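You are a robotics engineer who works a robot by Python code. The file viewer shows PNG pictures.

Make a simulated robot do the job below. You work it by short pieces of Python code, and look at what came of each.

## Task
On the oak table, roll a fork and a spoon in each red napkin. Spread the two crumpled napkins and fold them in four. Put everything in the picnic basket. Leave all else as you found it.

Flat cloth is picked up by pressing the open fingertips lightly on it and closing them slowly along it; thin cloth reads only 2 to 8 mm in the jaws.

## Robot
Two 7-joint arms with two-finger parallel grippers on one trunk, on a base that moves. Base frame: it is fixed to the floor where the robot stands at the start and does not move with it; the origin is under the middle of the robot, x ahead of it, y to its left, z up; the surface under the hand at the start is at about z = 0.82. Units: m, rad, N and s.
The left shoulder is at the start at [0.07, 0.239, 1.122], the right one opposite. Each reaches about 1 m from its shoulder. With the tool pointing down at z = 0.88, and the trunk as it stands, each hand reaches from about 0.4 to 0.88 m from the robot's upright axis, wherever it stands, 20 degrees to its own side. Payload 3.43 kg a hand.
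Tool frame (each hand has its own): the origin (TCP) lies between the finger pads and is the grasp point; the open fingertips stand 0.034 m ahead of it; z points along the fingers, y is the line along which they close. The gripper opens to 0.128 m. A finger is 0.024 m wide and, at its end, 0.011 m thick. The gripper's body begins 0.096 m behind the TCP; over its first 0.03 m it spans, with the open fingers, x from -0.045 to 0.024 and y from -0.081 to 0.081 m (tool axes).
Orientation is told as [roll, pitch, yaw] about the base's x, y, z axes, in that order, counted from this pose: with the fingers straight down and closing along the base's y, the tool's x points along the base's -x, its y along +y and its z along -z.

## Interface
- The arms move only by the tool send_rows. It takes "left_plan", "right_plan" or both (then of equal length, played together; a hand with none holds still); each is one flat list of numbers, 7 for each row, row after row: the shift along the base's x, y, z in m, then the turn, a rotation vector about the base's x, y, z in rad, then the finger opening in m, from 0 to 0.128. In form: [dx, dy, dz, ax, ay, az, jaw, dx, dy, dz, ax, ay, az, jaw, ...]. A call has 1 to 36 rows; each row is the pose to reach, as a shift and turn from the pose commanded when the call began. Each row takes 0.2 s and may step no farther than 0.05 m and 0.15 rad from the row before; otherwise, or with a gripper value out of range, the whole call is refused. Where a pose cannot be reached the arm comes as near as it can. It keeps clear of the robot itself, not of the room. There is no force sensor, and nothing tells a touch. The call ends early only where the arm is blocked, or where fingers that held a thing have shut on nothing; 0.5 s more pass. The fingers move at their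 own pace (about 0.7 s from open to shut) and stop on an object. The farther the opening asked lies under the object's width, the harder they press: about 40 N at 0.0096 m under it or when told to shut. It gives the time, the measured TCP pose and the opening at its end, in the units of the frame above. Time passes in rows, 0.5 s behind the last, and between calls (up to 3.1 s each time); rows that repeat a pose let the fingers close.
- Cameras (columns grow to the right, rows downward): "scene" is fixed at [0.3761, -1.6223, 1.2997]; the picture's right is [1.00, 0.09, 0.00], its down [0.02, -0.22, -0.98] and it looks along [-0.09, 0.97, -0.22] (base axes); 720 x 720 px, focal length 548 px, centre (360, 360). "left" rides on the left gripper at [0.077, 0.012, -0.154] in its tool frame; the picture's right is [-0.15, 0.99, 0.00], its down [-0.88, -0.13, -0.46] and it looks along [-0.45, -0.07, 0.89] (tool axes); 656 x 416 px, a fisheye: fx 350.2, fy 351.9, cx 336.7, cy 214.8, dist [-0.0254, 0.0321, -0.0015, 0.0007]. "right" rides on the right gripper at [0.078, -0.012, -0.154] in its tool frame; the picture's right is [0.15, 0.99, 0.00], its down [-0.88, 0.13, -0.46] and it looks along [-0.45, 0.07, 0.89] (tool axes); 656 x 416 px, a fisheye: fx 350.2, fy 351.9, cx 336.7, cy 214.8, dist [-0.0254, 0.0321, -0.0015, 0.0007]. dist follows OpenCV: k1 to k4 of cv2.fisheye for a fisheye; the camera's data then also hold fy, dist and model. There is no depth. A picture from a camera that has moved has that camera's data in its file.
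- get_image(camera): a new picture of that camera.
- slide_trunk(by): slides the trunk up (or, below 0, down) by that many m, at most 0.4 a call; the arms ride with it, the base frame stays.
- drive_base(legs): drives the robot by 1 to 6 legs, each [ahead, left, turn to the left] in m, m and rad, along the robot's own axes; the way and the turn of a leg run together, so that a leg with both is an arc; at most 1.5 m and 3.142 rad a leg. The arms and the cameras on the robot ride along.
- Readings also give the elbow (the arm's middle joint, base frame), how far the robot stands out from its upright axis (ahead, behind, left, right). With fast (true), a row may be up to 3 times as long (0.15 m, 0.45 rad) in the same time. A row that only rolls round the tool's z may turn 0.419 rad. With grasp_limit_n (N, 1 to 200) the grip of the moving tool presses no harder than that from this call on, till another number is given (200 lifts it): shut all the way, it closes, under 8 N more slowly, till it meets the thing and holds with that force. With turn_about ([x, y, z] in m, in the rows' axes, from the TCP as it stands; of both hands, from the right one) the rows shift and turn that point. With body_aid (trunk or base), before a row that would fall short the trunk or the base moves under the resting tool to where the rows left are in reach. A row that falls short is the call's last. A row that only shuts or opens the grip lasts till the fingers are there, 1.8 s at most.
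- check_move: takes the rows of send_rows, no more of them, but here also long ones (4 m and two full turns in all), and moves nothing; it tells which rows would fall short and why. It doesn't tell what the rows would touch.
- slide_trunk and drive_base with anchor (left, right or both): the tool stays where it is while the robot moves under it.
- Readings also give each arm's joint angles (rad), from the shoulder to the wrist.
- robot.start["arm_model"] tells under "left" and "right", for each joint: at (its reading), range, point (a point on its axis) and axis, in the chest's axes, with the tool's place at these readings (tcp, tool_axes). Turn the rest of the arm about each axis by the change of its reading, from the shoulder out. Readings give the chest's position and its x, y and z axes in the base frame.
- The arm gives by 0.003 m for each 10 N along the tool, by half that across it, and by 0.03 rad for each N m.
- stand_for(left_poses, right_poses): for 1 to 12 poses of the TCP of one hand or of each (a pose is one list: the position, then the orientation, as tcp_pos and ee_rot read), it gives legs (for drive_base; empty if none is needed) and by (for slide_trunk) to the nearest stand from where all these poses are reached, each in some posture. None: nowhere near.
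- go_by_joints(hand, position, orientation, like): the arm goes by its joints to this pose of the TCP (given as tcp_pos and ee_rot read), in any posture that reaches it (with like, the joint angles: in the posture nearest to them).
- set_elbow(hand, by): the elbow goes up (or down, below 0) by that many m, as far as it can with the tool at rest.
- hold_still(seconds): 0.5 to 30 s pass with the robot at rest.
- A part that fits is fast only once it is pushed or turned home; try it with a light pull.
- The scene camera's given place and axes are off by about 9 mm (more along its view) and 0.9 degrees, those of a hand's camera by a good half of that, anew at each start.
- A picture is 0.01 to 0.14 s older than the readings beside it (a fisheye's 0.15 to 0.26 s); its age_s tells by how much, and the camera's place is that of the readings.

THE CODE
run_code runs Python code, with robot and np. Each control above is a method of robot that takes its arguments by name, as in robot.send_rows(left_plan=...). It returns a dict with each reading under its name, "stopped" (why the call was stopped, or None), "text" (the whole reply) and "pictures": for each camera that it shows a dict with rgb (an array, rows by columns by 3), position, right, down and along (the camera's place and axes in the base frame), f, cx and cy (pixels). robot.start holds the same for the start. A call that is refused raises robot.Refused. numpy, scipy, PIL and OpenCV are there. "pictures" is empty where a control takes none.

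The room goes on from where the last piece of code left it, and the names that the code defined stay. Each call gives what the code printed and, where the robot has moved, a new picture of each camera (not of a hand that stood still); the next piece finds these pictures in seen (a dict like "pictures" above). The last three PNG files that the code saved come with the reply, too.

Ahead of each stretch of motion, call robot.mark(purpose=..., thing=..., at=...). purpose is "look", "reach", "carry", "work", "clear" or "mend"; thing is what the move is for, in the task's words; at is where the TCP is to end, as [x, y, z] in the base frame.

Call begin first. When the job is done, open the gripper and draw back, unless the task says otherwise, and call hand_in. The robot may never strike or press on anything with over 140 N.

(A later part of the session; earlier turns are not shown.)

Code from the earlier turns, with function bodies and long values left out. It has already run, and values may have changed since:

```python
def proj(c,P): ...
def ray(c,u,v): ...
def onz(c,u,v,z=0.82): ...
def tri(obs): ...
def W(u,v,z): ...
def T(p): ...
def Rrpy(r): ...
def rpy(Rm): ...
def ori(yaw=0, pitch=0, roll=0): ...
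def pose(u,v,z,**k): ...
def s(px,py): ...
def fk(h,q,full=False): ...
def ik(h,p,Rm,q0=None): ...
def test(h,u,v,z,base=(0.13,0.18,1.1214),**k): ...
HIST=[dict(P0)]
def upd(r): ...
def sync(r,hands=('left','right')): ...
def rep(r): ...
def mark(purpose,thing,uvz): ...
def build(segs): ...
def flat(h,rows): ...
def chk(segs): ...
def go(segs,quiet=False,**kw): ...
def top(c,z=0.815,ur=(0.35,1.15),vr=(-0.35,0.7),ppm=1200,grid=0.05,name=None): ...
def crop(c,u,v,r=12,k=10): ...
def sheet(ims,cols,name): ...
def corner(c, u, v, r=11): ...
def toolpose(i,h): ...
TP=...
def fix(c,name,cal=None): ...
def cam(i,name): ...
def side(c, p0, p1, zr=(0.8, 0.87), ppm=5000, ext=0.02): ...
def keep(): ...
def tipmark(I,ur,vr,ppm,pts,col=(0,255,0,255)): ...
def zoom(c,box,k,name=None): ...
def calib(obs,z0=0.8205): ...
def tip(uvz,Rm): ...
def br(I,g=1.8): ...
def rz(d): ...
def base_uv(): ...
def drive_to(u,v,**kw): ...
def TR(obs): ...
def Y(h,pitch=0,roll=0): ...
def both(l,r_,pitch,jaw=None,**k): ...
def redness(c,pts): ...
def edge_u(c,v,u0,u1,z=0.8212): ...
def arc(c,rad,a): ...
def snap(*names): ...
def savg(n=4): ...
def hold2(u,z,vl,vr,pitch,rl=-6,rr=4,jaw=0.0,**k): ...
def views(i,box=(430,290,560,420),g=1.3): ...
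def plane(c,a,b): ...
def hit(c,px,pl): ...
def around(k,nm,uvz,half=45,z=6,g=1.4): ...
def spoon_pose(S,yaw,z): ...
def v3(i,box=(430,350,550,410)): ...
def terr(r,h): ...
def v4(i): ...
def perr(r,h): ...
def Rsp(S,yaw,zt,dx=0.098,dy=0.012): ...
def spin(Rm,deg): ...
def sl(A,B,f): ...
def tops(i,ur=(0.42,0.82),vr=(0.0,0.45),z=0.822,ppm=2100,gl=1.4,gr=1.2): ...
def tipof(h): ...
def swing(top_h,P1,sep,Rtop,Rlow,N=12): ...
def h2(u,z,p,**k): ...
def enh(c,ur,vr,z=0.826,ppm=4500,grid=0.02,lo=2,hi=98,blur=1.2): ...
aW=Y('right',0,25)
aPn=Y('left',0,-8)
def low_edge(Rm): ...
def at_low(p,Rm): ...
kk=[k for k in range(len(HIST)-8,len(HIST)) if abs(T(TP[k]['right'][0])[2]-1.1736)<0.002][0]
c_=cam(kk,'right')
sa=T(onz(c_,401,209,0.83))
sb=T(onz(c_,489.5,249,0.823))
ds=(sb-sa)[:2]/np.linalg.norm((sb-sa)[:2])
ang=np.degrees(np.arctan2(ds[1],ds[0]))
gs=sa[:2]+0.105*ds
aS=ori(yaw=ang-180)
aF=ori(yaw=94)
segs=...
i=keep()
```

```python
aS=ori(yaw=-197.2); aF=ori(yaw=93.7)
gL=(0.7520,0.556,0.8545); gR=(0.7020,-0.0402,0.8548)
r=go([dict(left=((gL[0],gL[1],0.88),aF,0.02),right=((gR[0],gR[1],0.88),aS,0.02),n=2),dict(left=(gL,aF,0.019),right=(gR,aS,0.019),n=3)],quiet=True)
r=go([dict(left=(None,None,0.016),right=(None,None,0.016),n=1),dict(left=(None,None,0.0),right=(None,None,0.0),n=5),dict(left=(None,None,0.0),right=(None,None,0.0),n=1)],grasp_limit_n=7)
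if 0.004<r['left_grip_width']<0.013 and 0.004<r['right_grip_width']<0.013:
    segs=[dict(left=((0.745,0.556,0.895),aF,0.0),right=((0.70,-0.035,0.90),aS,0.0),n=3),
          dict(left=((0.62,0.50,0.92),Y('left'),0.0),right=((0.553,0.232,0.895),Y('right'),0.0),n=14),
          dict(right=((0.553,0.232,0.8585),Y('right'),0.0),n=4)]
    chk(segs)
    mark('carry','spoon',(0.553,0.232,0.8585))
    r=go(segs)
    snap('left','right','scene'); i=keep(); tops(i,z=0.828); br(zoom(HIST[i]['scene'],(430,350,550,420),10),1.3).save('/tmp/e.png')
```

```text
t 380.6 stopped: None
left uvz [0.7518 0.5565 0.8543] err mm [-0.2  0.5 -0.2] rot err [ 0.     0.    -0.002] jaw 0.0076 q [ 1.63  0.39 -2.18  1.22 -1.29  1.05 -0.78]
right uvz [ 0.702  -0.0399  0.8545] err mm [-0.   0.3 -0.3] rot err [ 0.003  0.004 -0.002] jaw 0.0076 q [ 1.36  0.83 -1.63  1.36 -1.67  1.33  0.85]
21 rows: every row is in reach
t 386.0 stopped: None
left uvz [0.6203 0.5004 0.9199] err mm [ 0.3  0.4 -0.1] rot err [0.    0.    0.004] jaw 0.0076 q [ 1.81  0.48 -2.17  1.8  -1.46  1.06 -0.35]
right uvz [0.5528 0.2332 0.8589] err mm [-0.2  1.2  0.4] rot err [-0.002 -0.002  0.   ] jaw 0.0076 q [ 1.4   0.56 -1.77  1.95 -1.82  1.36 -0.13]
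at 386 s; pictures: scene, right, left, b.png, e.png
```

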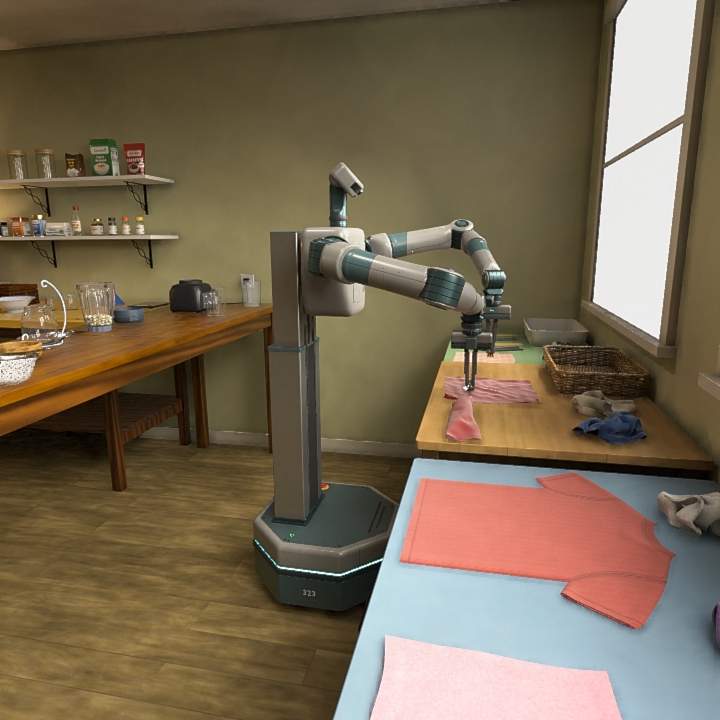

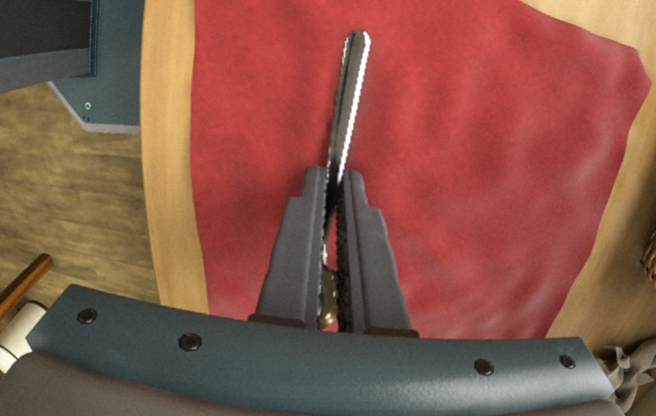

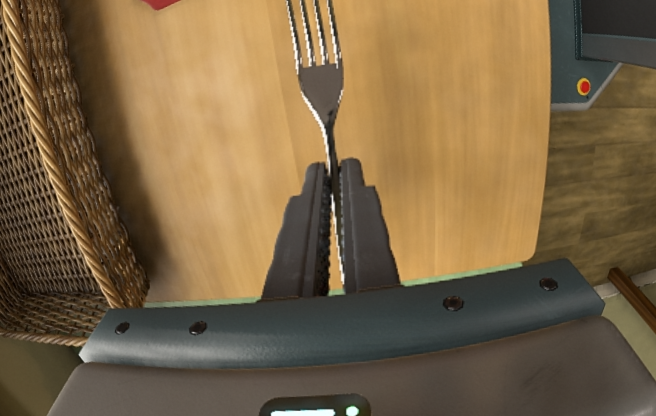

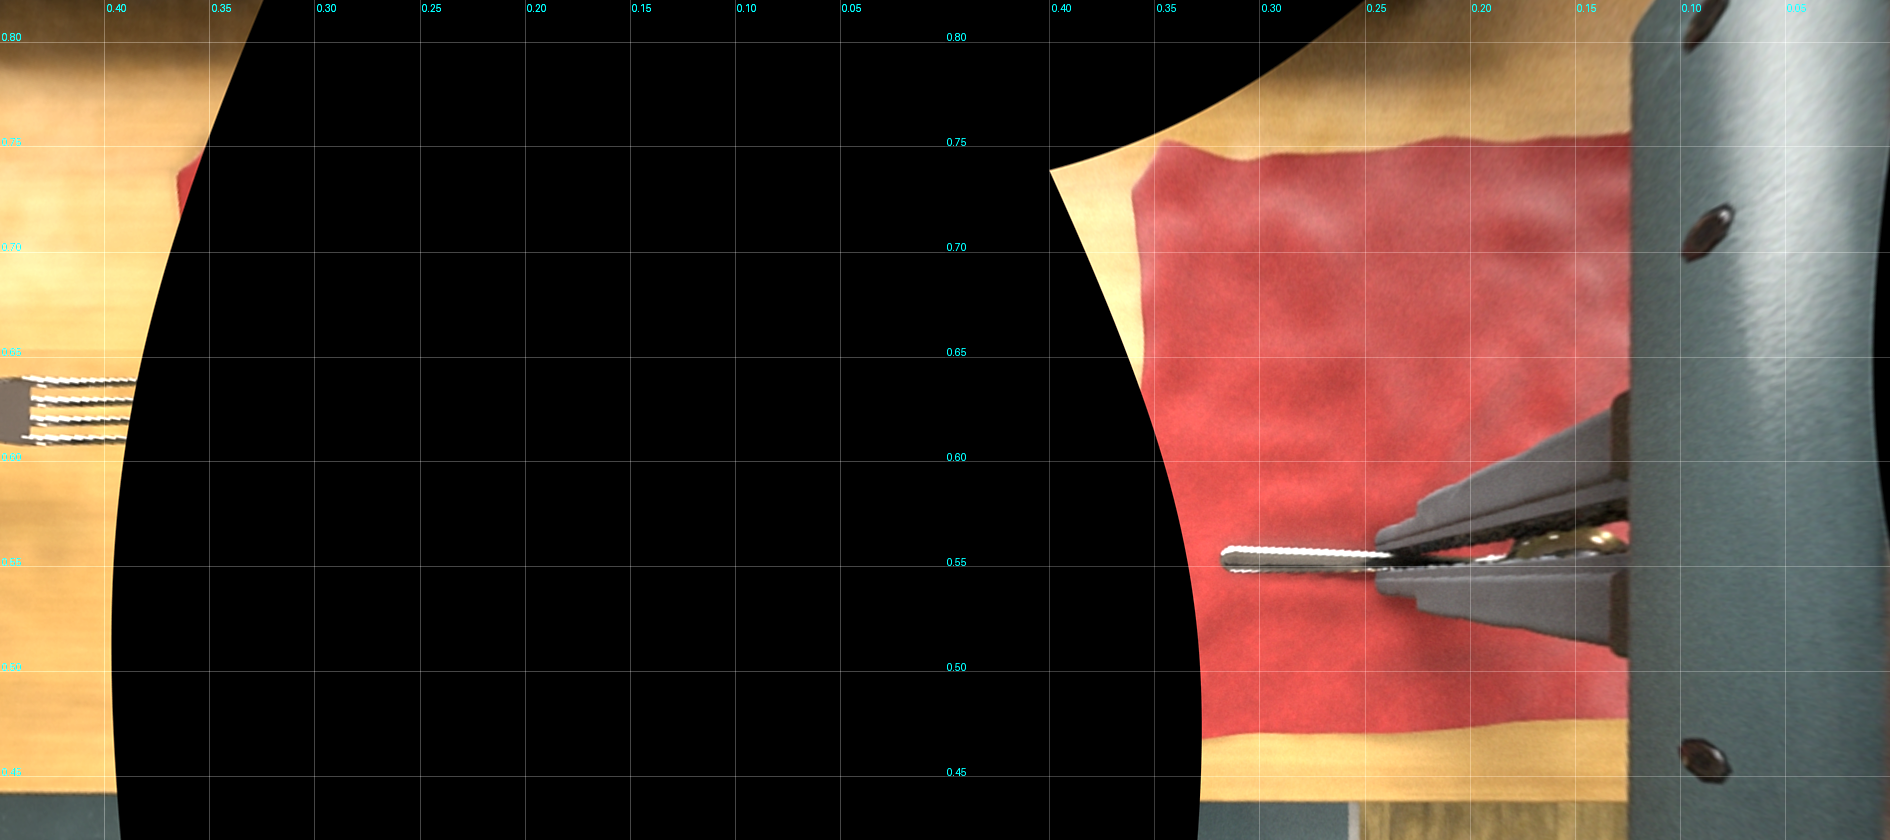

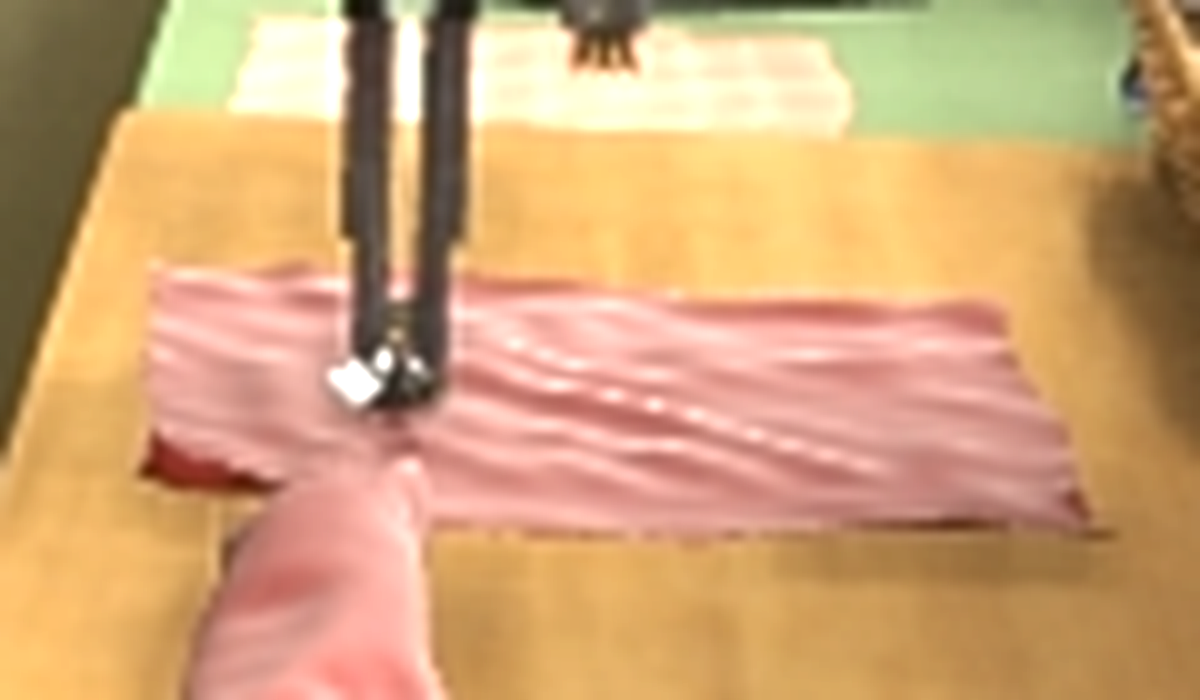

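```python
mark('clear','spoon',(0.50,0.0,0.93))
r=go([dict(right=(None,None,0.018),n=3),dict(right=((0.553,0.228,0.895),None,0.02),n=2)],quiet=True)
mark('carry','fork',(0.553,0.232,0.872))
segs=[dict(right=((0.53,0.02,0.935),Y('right',0,15),0.04),left=((0.57,0.31,0.91),Y('left'),0.0),n=7),dict(left=((0.553,0.232,0.895),Y('left'),0.0),n=4)]
chk(segs)
r=go(segs)
snap('left','right','scene'); i=keep(); tops(i,ur=(0.44,0.64),vr=(0.04,0.36),z=0.831,ppm=3000)
```

```text
11 rows: every row is in reach
t 391.7 stopped: None
left uvz [0.5536 0.2321 0.895 ] err mm [0.6 0.1 0. ] rot err [0.    0.    0.002] jaw 0.0076 q [ 1.7  -0.07 -2.06  1.59 -1.43  1.08  0.02]
right uvz [0.5299 0.0195 0.9351] err mm [-0.1 -0.5  0.1] rot err [0.002 0.    0.   ] jaw 0.0396 q [ 1.46  1.19 -1.67  2.05 -1.52  1.21 -0.74]
at 392 s; pictures: scene, right, left, b.png
```

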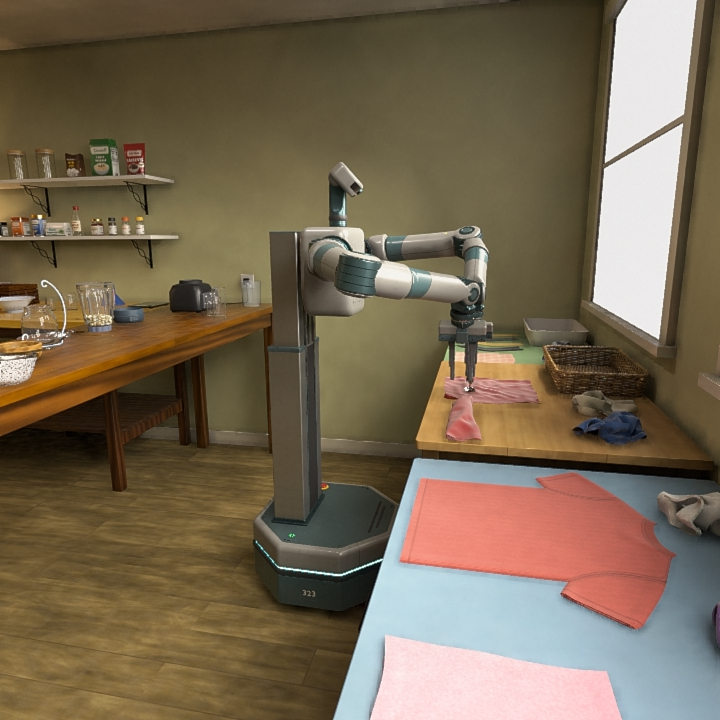

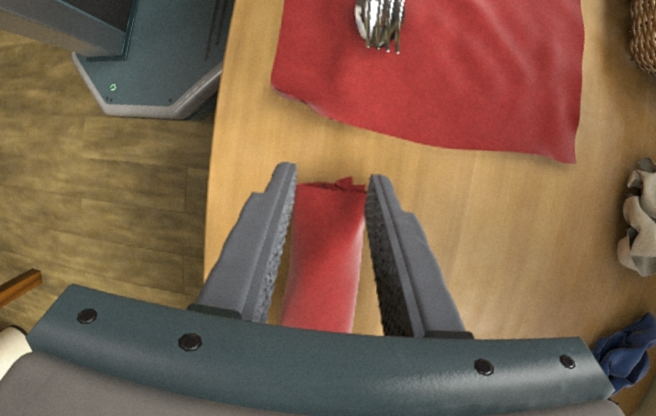

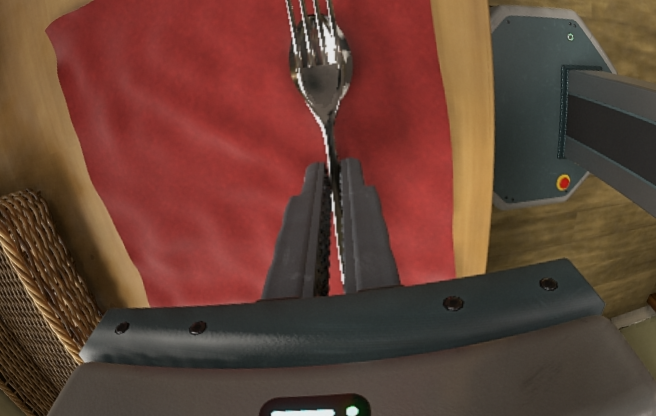

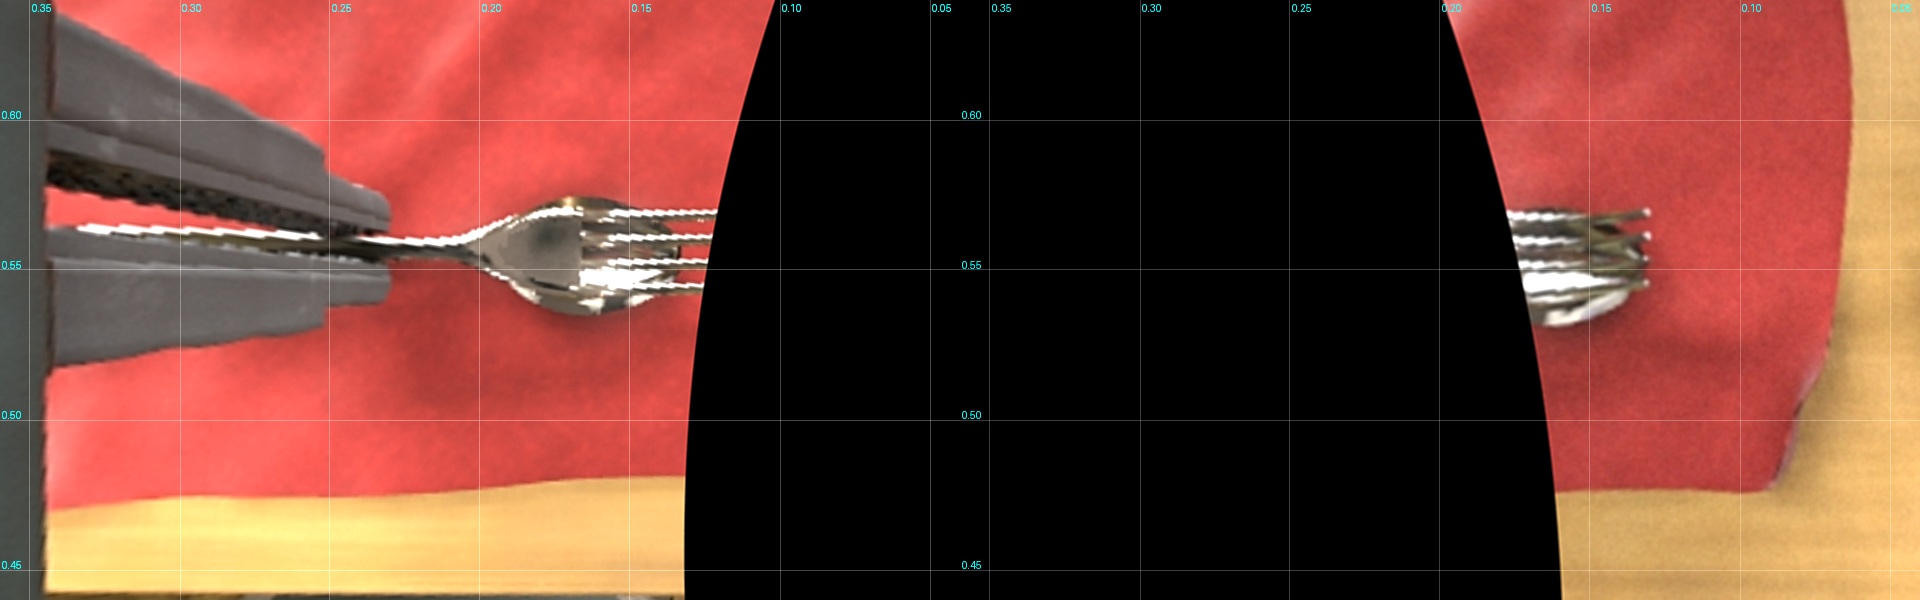

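```python
snap('left','right','scene'); i=keep(); print(i)
print(base_uv())
v3(i,(200,200,620,480))
```

```text
84
(array([0.02727169, 0.354539  ]), -0.129)
at 392 s; pictures: a.png, e.png
```

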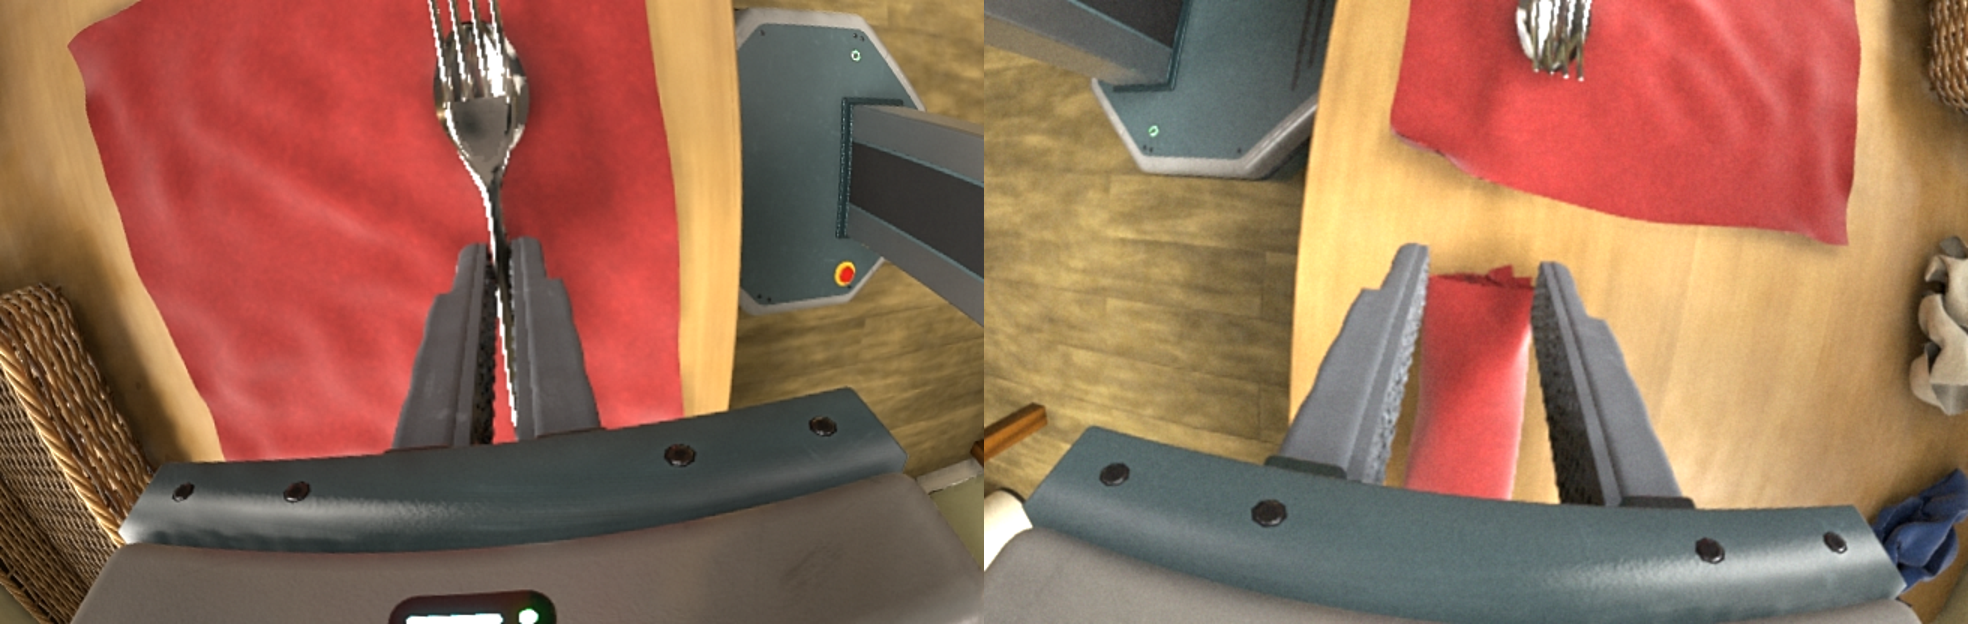

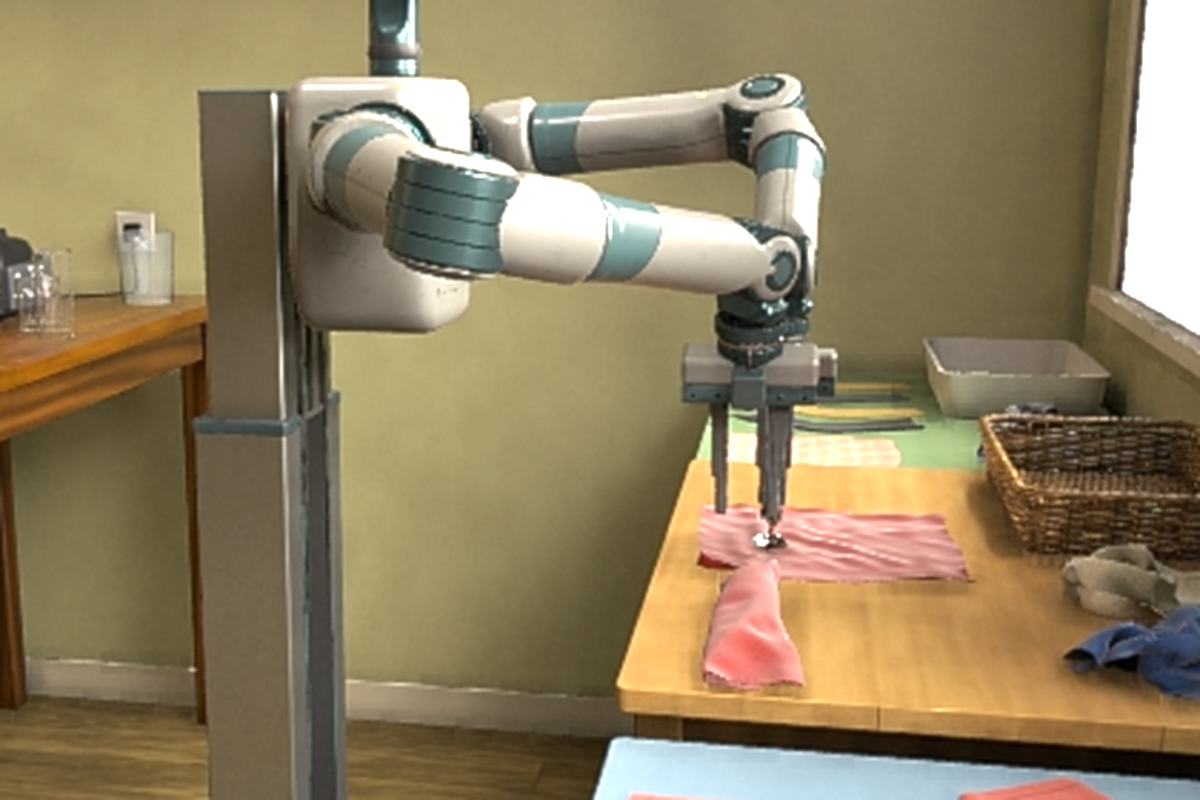

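```python
mark('carry','fork onto the second red napkin',(0.552,0.232,0.872))
r=go([dict(left=((0.552,0.232,0.878),None,None),n=2),dict(left=((0.552,0.232,0.871),None,None),n=2)],quiet=True)
print(terr(r,'left'))
mark('clear','fork',(0.552,0.25,0.93))
r=go([dict(left=(None,None,0.020),n=2),dict(left=((0.552,0.232,0.895),None,0.024),n=2),dict(left=((0.535,0.30,0.935),None,0.04),n=3)])
snap('left','right','scene'); i=keep(); print(i)
v3(i,(400,330,580,430)); tops(i)
```

```text
[0.         0.         0.00161271]
t 395.2 stopped: None
left uvz [0.5354 0.3004 0.9352] err mm [0.4 0.4 0.2] rot err [0.    0.    0.002] jaw 0.0403 q [ 1.81  0.09 -2.06  1.82 -1.44  1.06  0.07]
right uvz [0.5299 0.0193 0.9351] err mm [-0.1 -0.7  0.1] rot err [ 0.001 -0.    -0.002] jaw 0.0396 q [ 1.46  1.19 -1.67  2.05 -1.52  1.21 -0.75]
85
at 395 s; pictures: scene, left, a.png, e.png, b.png
```

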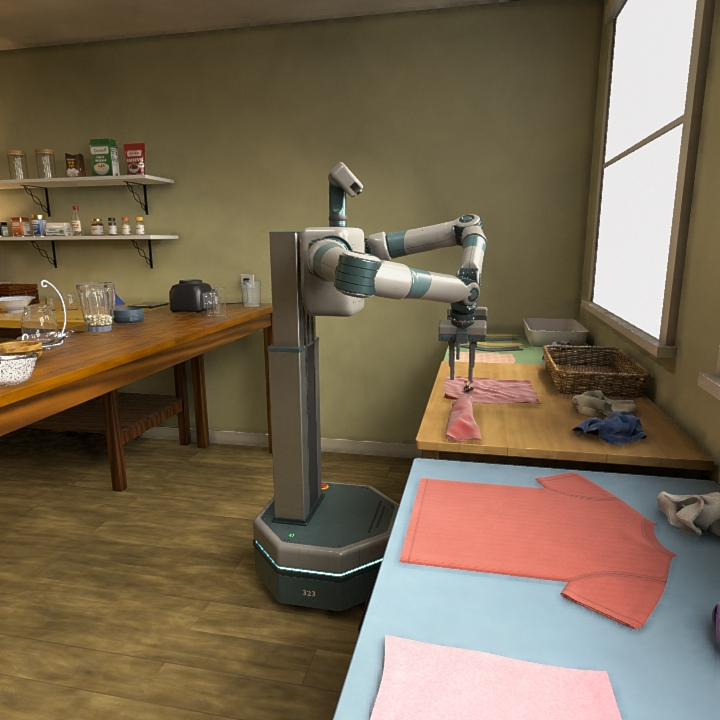

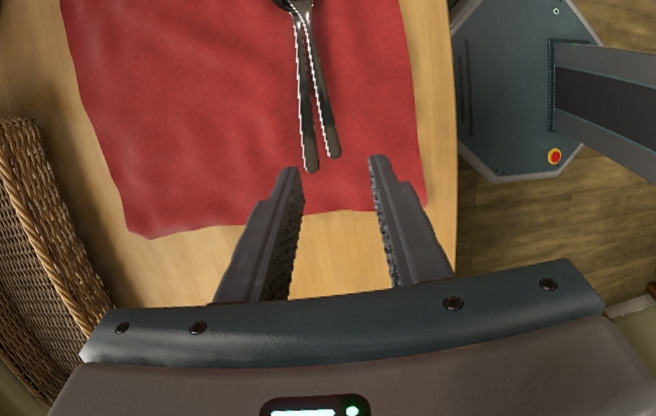

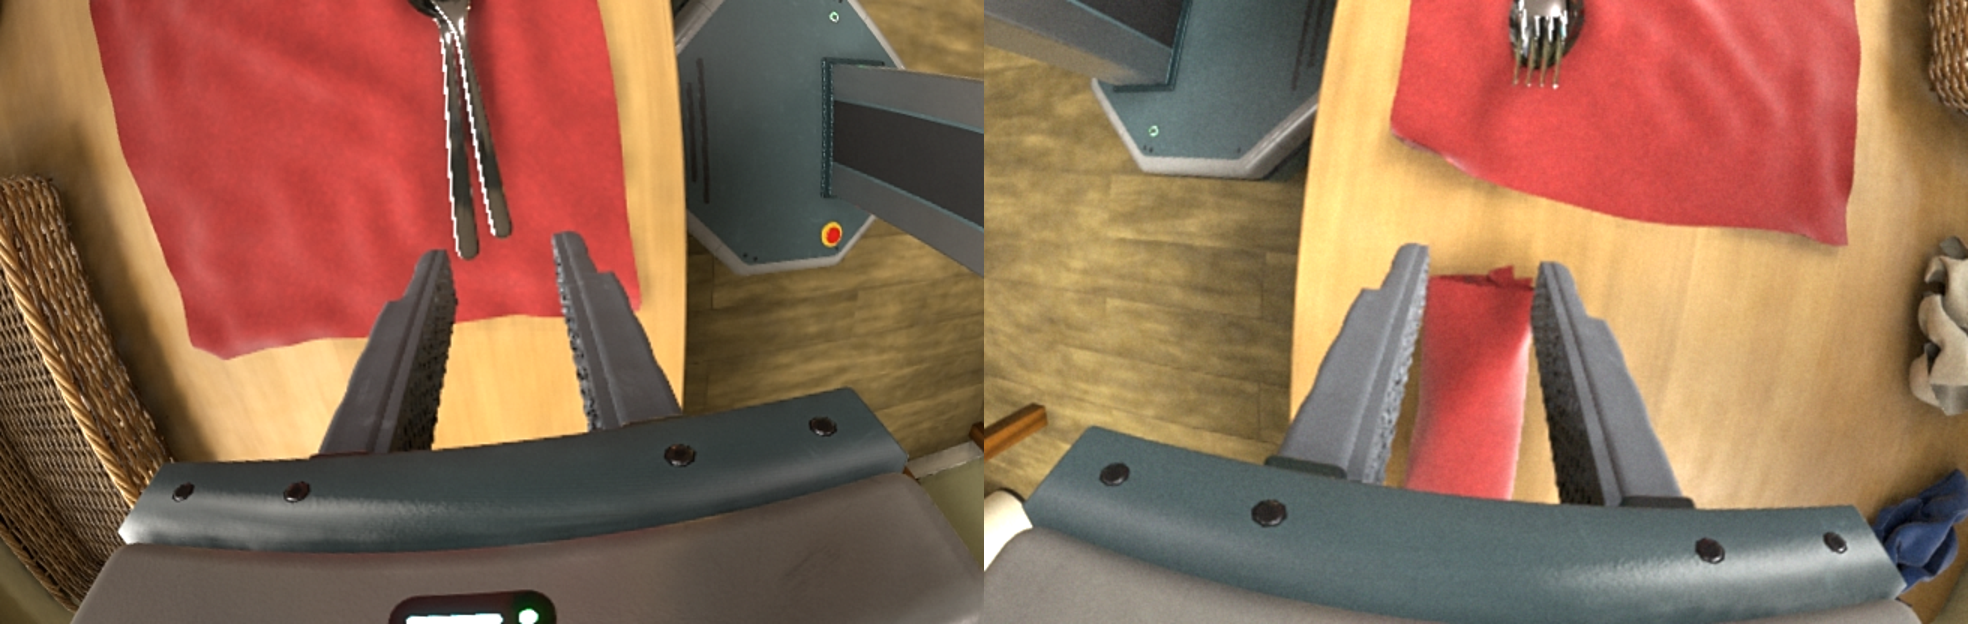

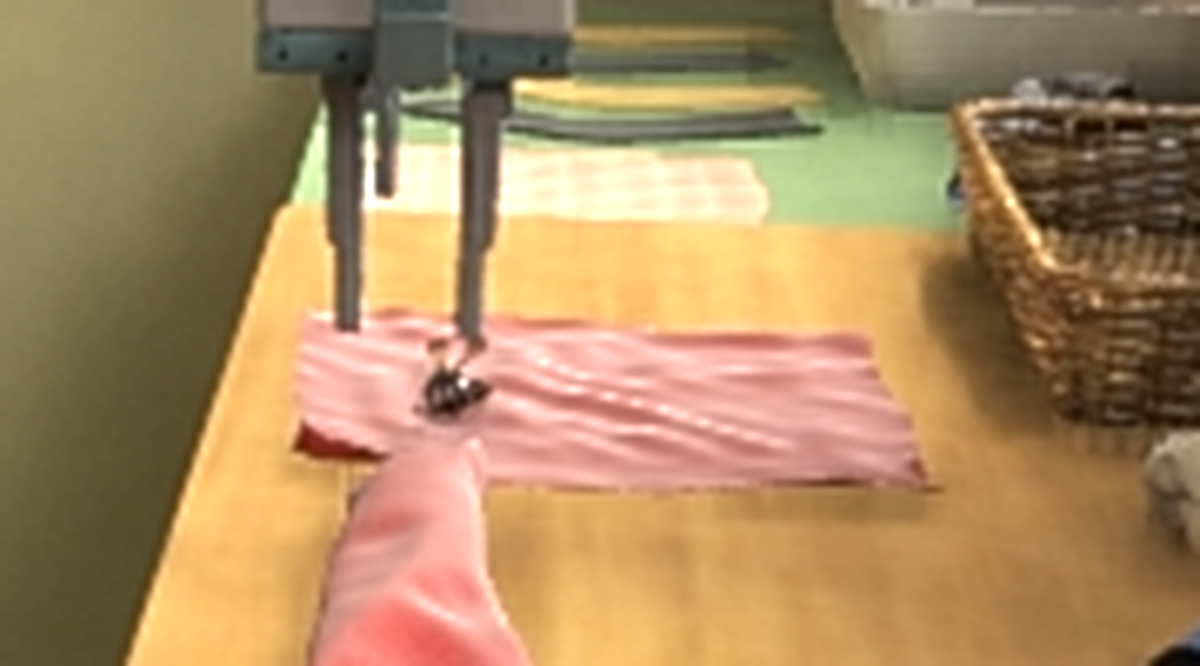

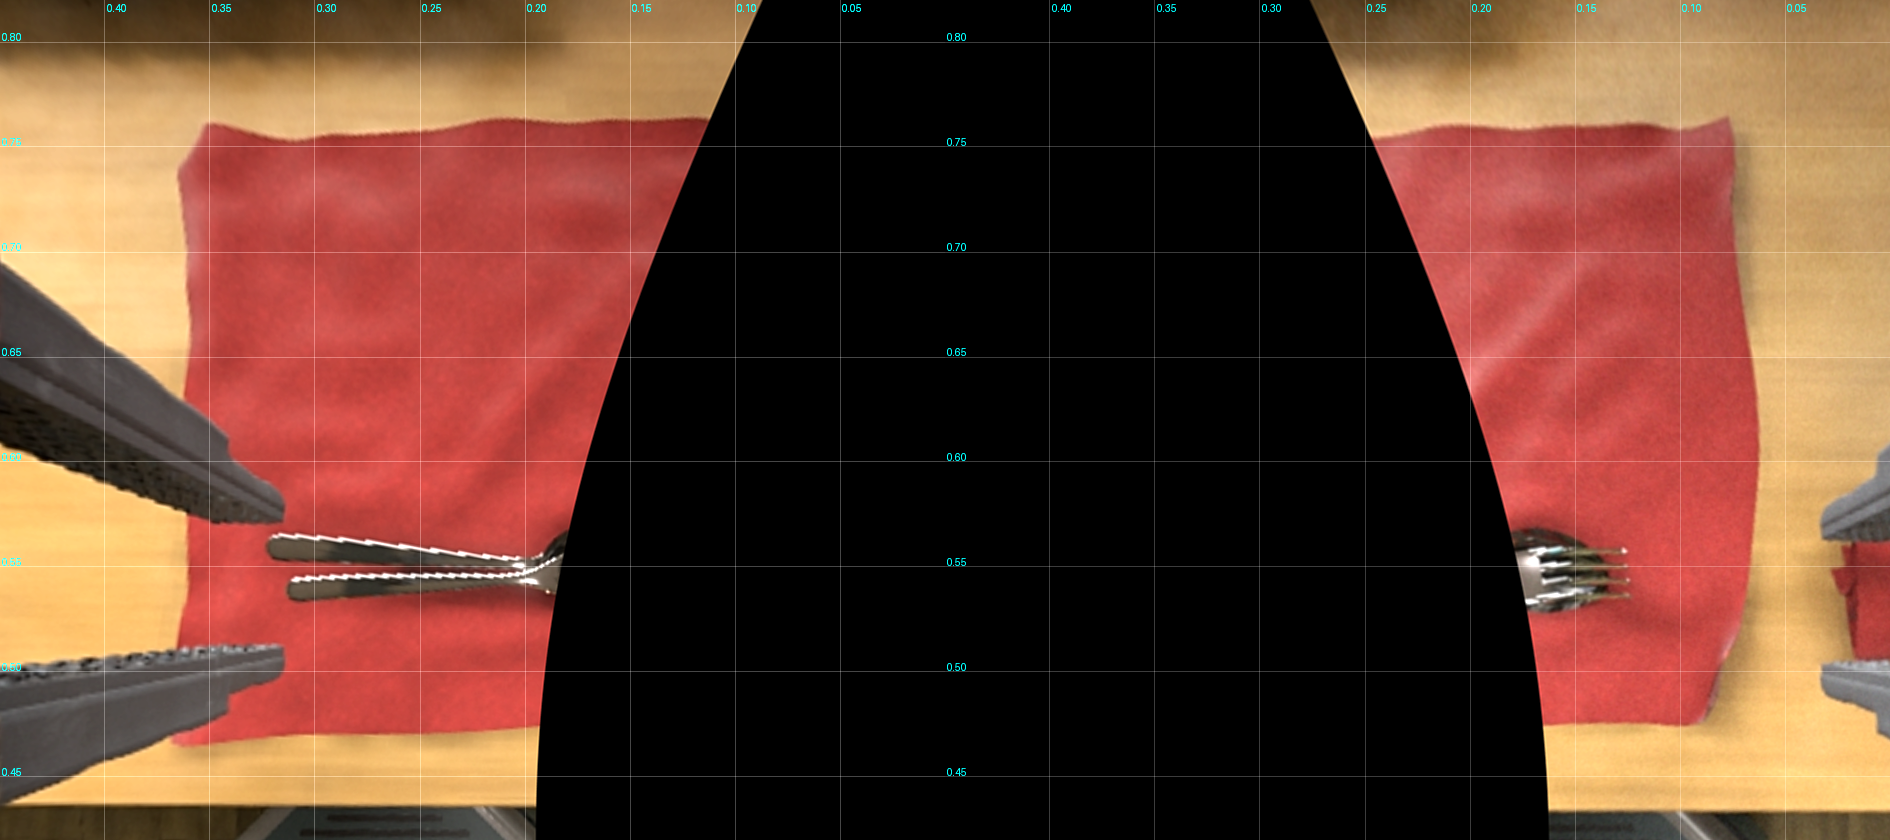

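```python
mark('reach','near edge of the second red napkin',(0.483,0.335,0.885))
r=drive_to(0.02,0.215,anchor='both')
segs=[dict(left=((0.482,0.336,0.89),Y('left'),0.042),right=((0.488,0.108,0.89),Y('right'),0.042))]
c=chk(segs)
if 'every row' in c['text']:
    r=go(segs)
snap('left','right','scene'); i=keep(); print(i)
v3(i,(400,330,580,430)); tops(i,ur=(0.42,0.70),ppm=2100)
```

```text
t 398.9 stopped: None
left uvz [0.5354 0.2997 0.9351] err mm [0. 0. 0.] rot err [0. 0. 0.] jaw 0.0403 q [ 1.86  0.39 -2.16  2.01 -1.52  1.03 -0.04]
right uvz [0.5299 0.0189 0.9351] err mm [0. 0. 0.] rot err [0. 0. 0.] jaw 0.0396 q [ 1.46  0.9  -1.67  2.11 -1.63  1.2  -0.37]
base (array([0.02252671, 0.21056913]), -0.131)
3 rows: every row is in reach
t 400.3 stopped: None
left uvz [0.4818 0.3358 0.8903] err mm [-0.2 -0.2  0.3] rot err [-0.004 -0.002  0.002] jaw 0.0432 q [ 1.76  0.48 -2.19  2.18 -1.75  1.04  0.12]
right uvz [0.4873 0.1082 0.8903] err mm [-0.7  0.2  0.3] rot err [-0.002 -0.002  0.   ] jaw 0.0426 q [ 1.44  0.55 -1.77  2.14 -1.82  1.41  0.06]
86
at 400 s; pictures: scene, right, left, a.png, e.png, b.png
```

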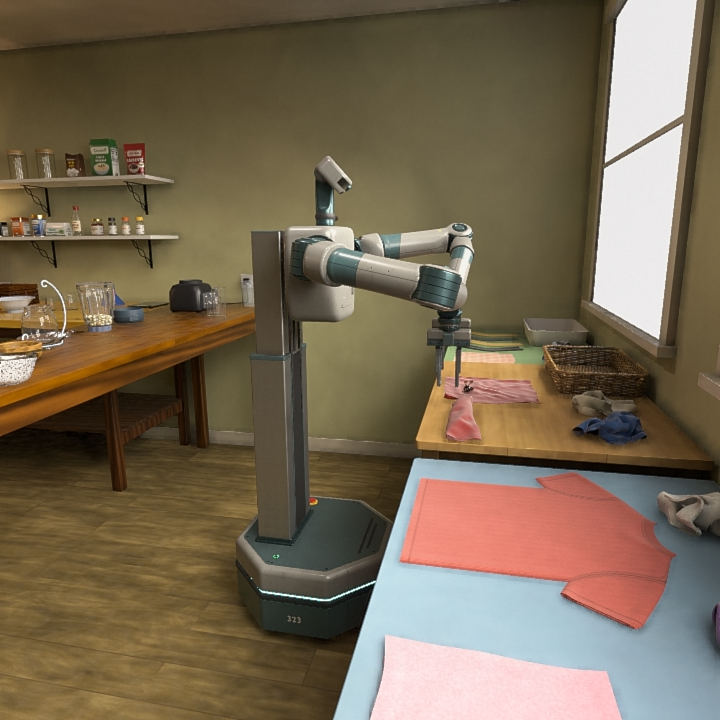

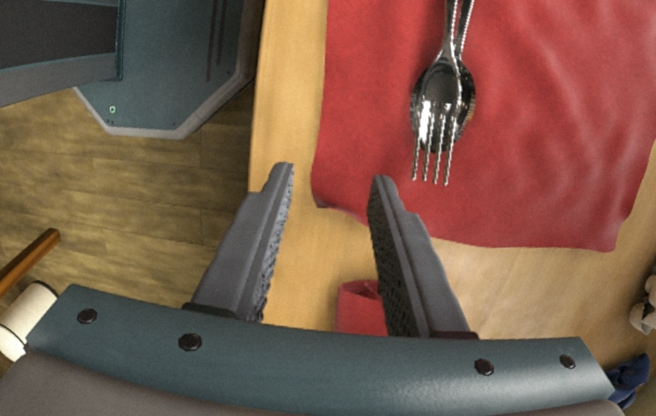

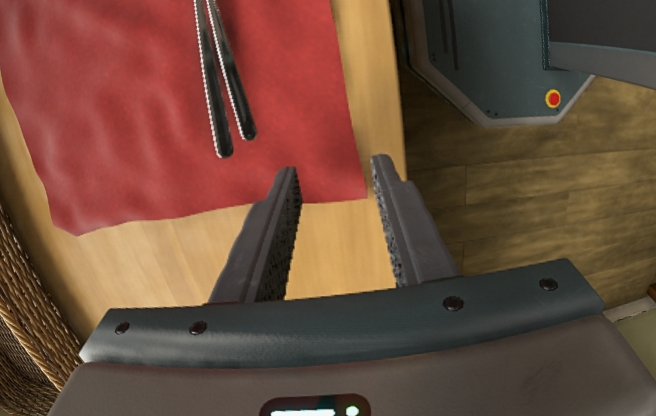

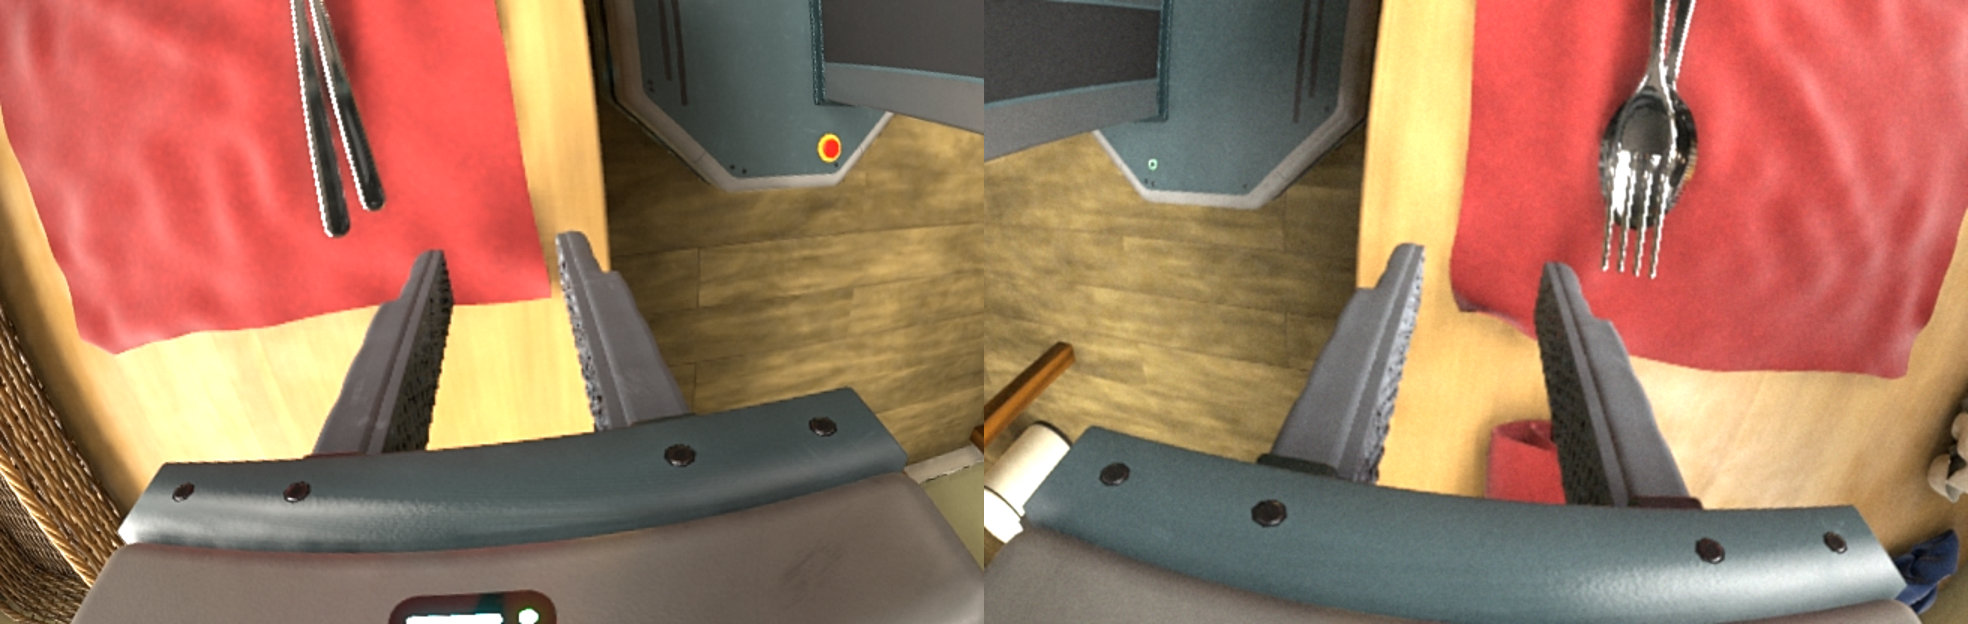

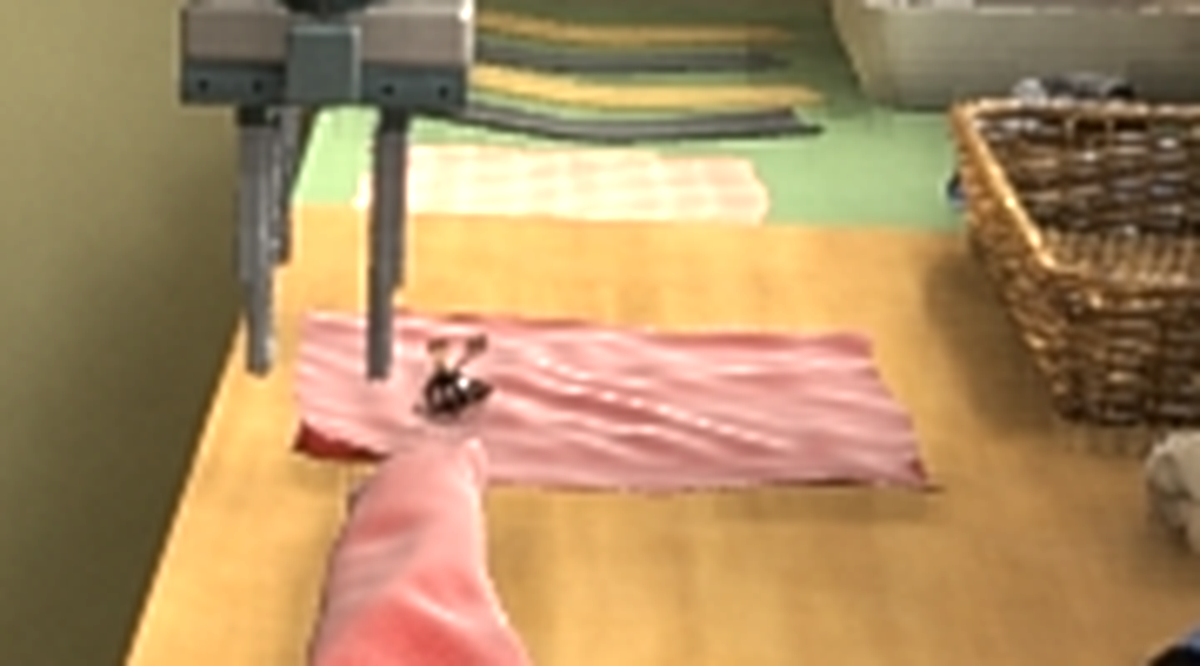

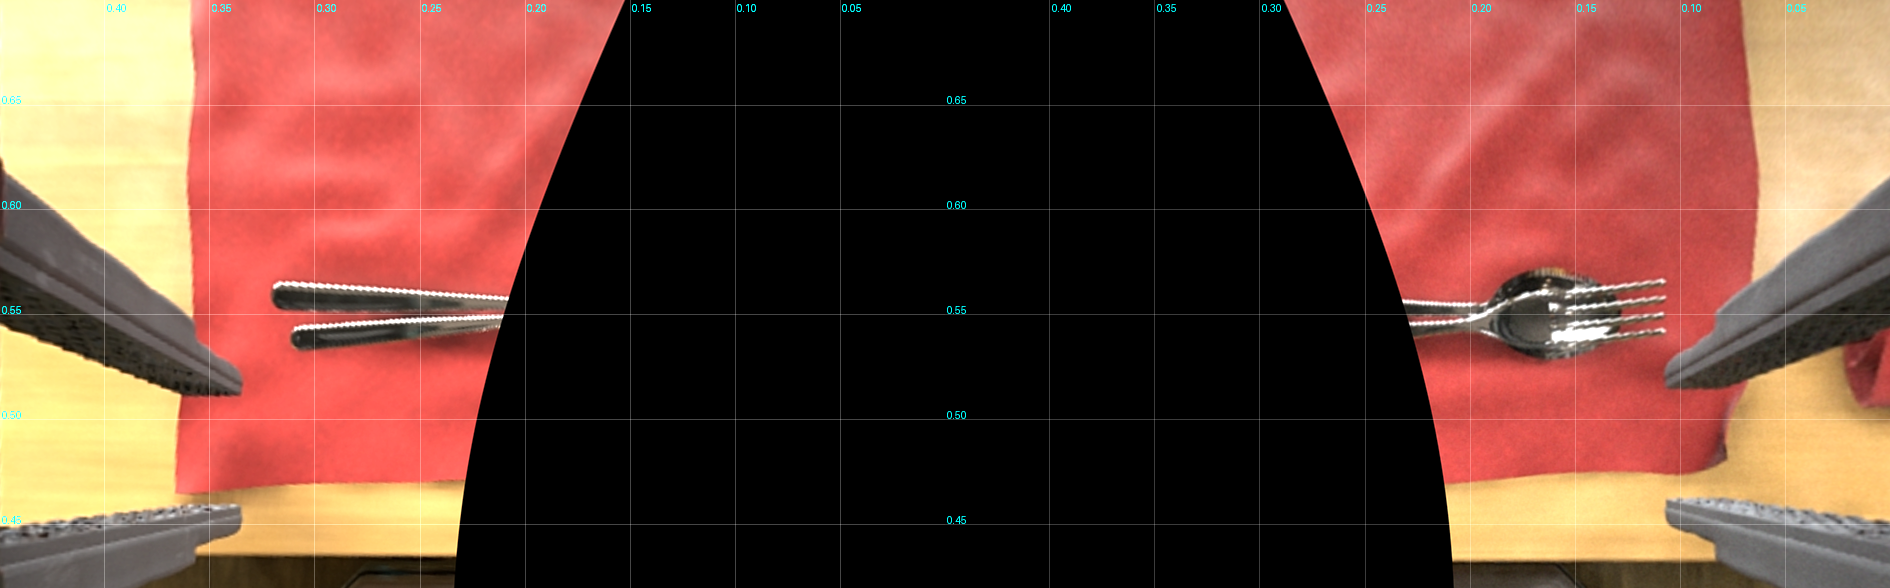

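```python
sheet([zoom(cam(85,'right'),(330,0,410,80),8),zoom(cam(86,'right'),(390,120,470,200),8)],2,'/tmp/a.png')
for v in (0.324,0.336,0.348): print('L',v,edge_u(cam(86,'left'),v,0.455,0.49))
for v in (0.093,0.105,0.117): print('R',v,edge_u(cam(86,'right'),v,0.462,0.495))
```

```text
L 0.324 0.4685
L 0.336 0.4671
L 0.348 0.4654
R 0.093 0.4751
R 0.105 0.4743
R 0.117 0.4753
at 400 s; pictures: a.png
```

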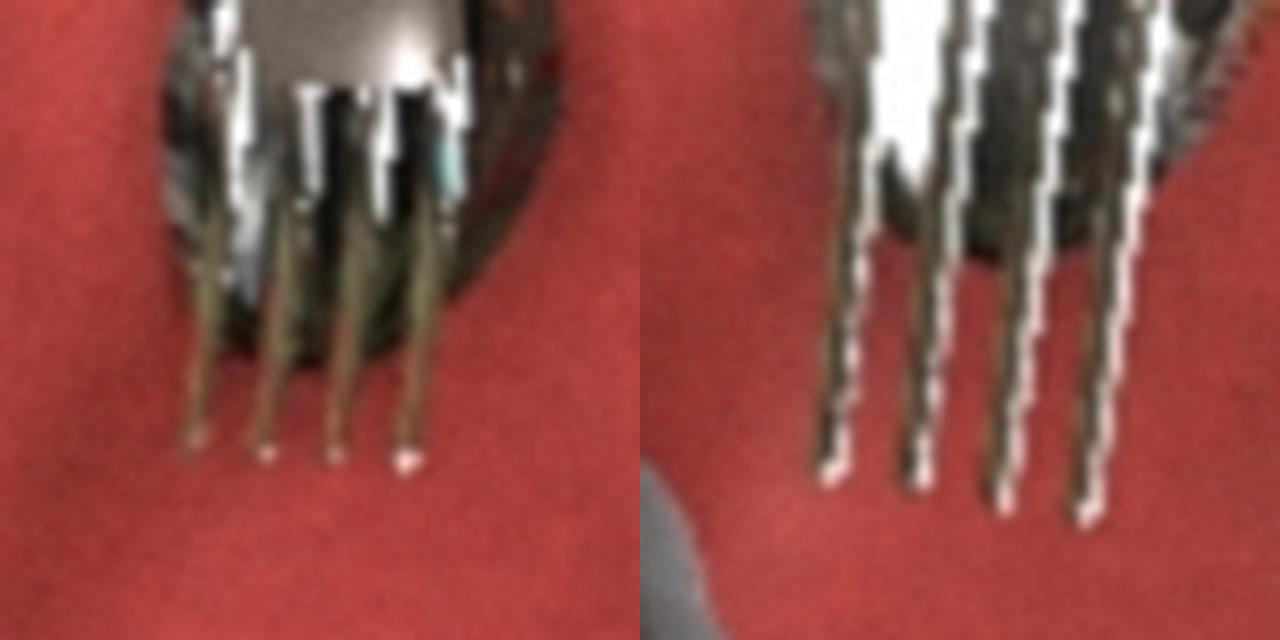

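```python
for (a,b),(c_,d) in [((193,445),(830,485)),((265,455),(918,487)),((335,458),(1003,513)),((405,465),(1087,522))]:
    print(TR([(cam(85,'right'),330+a/8,b/8),(cam(86,'right'),390+(c_-640)/8,120+d/8)]))
print('bowl tip',TR([(cam(85,'right'),330+300/8,368/8),(cam(86,'right'),390+(1000-640)/8,120+262/8)]))
print('spoon handle',TR([(cam(85,'left'),466/1.5,258/1.5),(cam(86,'left'),337/1.5,236/1.5)]))
print('fork handle',TR([(cam(85,'left'),502/1.5,237/1.5),(cam(86,'left'),375/1.5,210/1.5)]))
```

```text
(array([0.5349, 0.1167, 0.8501]), [[-0.6, 0.1], [0.7, -0.1]])
(array([0.5417, 0.1172, 0.8492]), [[-0.2, 0.1], [0.2, -0.0]])
(array([0.5476, 0.1173, 0.8521]), [[-0.1, 0.0], [0.2, -0.0]])
(array([0.554 , 0.1178, 0.8526]), [[0.1, -0.0], [-0.1, 0.0]])
bowl tip (array([0.5468, 0.1311, 0.8353]), [[2.2, -0.6], [-2.7, 0.5]])
spoon handle (array([0.5608, 0.3216, 0.8221]), [[0.2, -1.1], [-0.3, 1.3]])
fork handle (array([0.5393, 0.3125, 0.8225]), [[0.2, -1.0], [-0.3, 1.2]])
at 400 s; pictures: none, as the robot has not moved
```

```python
vl,vr=0.338,0.099
eL,eR=0.467,0.4747
segs=[dict(left=((eL+0.013,vl,0.862),Y('left'),0.042),right=((eR+0.013,vr,0.862),Y('right'),0.042)),
      dict(left=((eL+0.013,vl,0.852),None,None),right=((eR+0.013,vr,0.852),None,None),n=2),
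      dict(left=((eL+0.034,vl,0.852),None,0.0),right=((eR+0.034,vr,0.852),None,0.0),n=8),
      dict(left=(None,None,0.0),right=(None,None,0.0),n=1)]
r=go(segs,grasp_limit_n=25)
if min(r['left_grip_width'],r['right_grip_width'])>0.001:
    mark('work','roll the near edge of the second red napkin over the cutlery',(0.62,0.338,0.86))
    r=go([both((0.503,vl,0.834),(0.510,vr,0.836),4,0.0,n=2)])
snap('left','right','scene'); i=keep(); print(i)
v3(i,(400,330,580,430))
```

```text
t 403.5 stopped: None
left uvz [0.5007 0.3385 0.8548] err mm [-0.3  0.5  2.8] rot err [-0.002 -0.002  0.004] jaw 0.0023 q [ 1.69  0.48 -2.2   2.09 -1.78  1.02  0.07]
right uvz [0.5075 0.1    0.8546] err mm [-1.2  1.   2.6] rot err [-0.005 -0.004  0.002] jaw 0.0023 q [ 1.4   0.55 -1.8   2.05 -1.87  1.36 -0.02]
t 405.0 stopped: None
left uvz [0.5051 0.3384 0.868 ] err mm [-0.3  0.4  0.1] rot err [-0.    -0.002 -0.003] jaw 0.002 q [ 1.72  0.47 -2.19  2.04 -1.63  1.02 -0.05]
right uvz [0.5125 0.0996 0.8703] err mm [0.1 0.6 0.4] rot err [-0.004 -0.002  0.003] jaw 0.0023 q [ 1.42  0.55 -1.78  2.01 -1.74  1.38 -0.09]
87
at 405 s; pictures: scene, right, left, a.png, e.png
```

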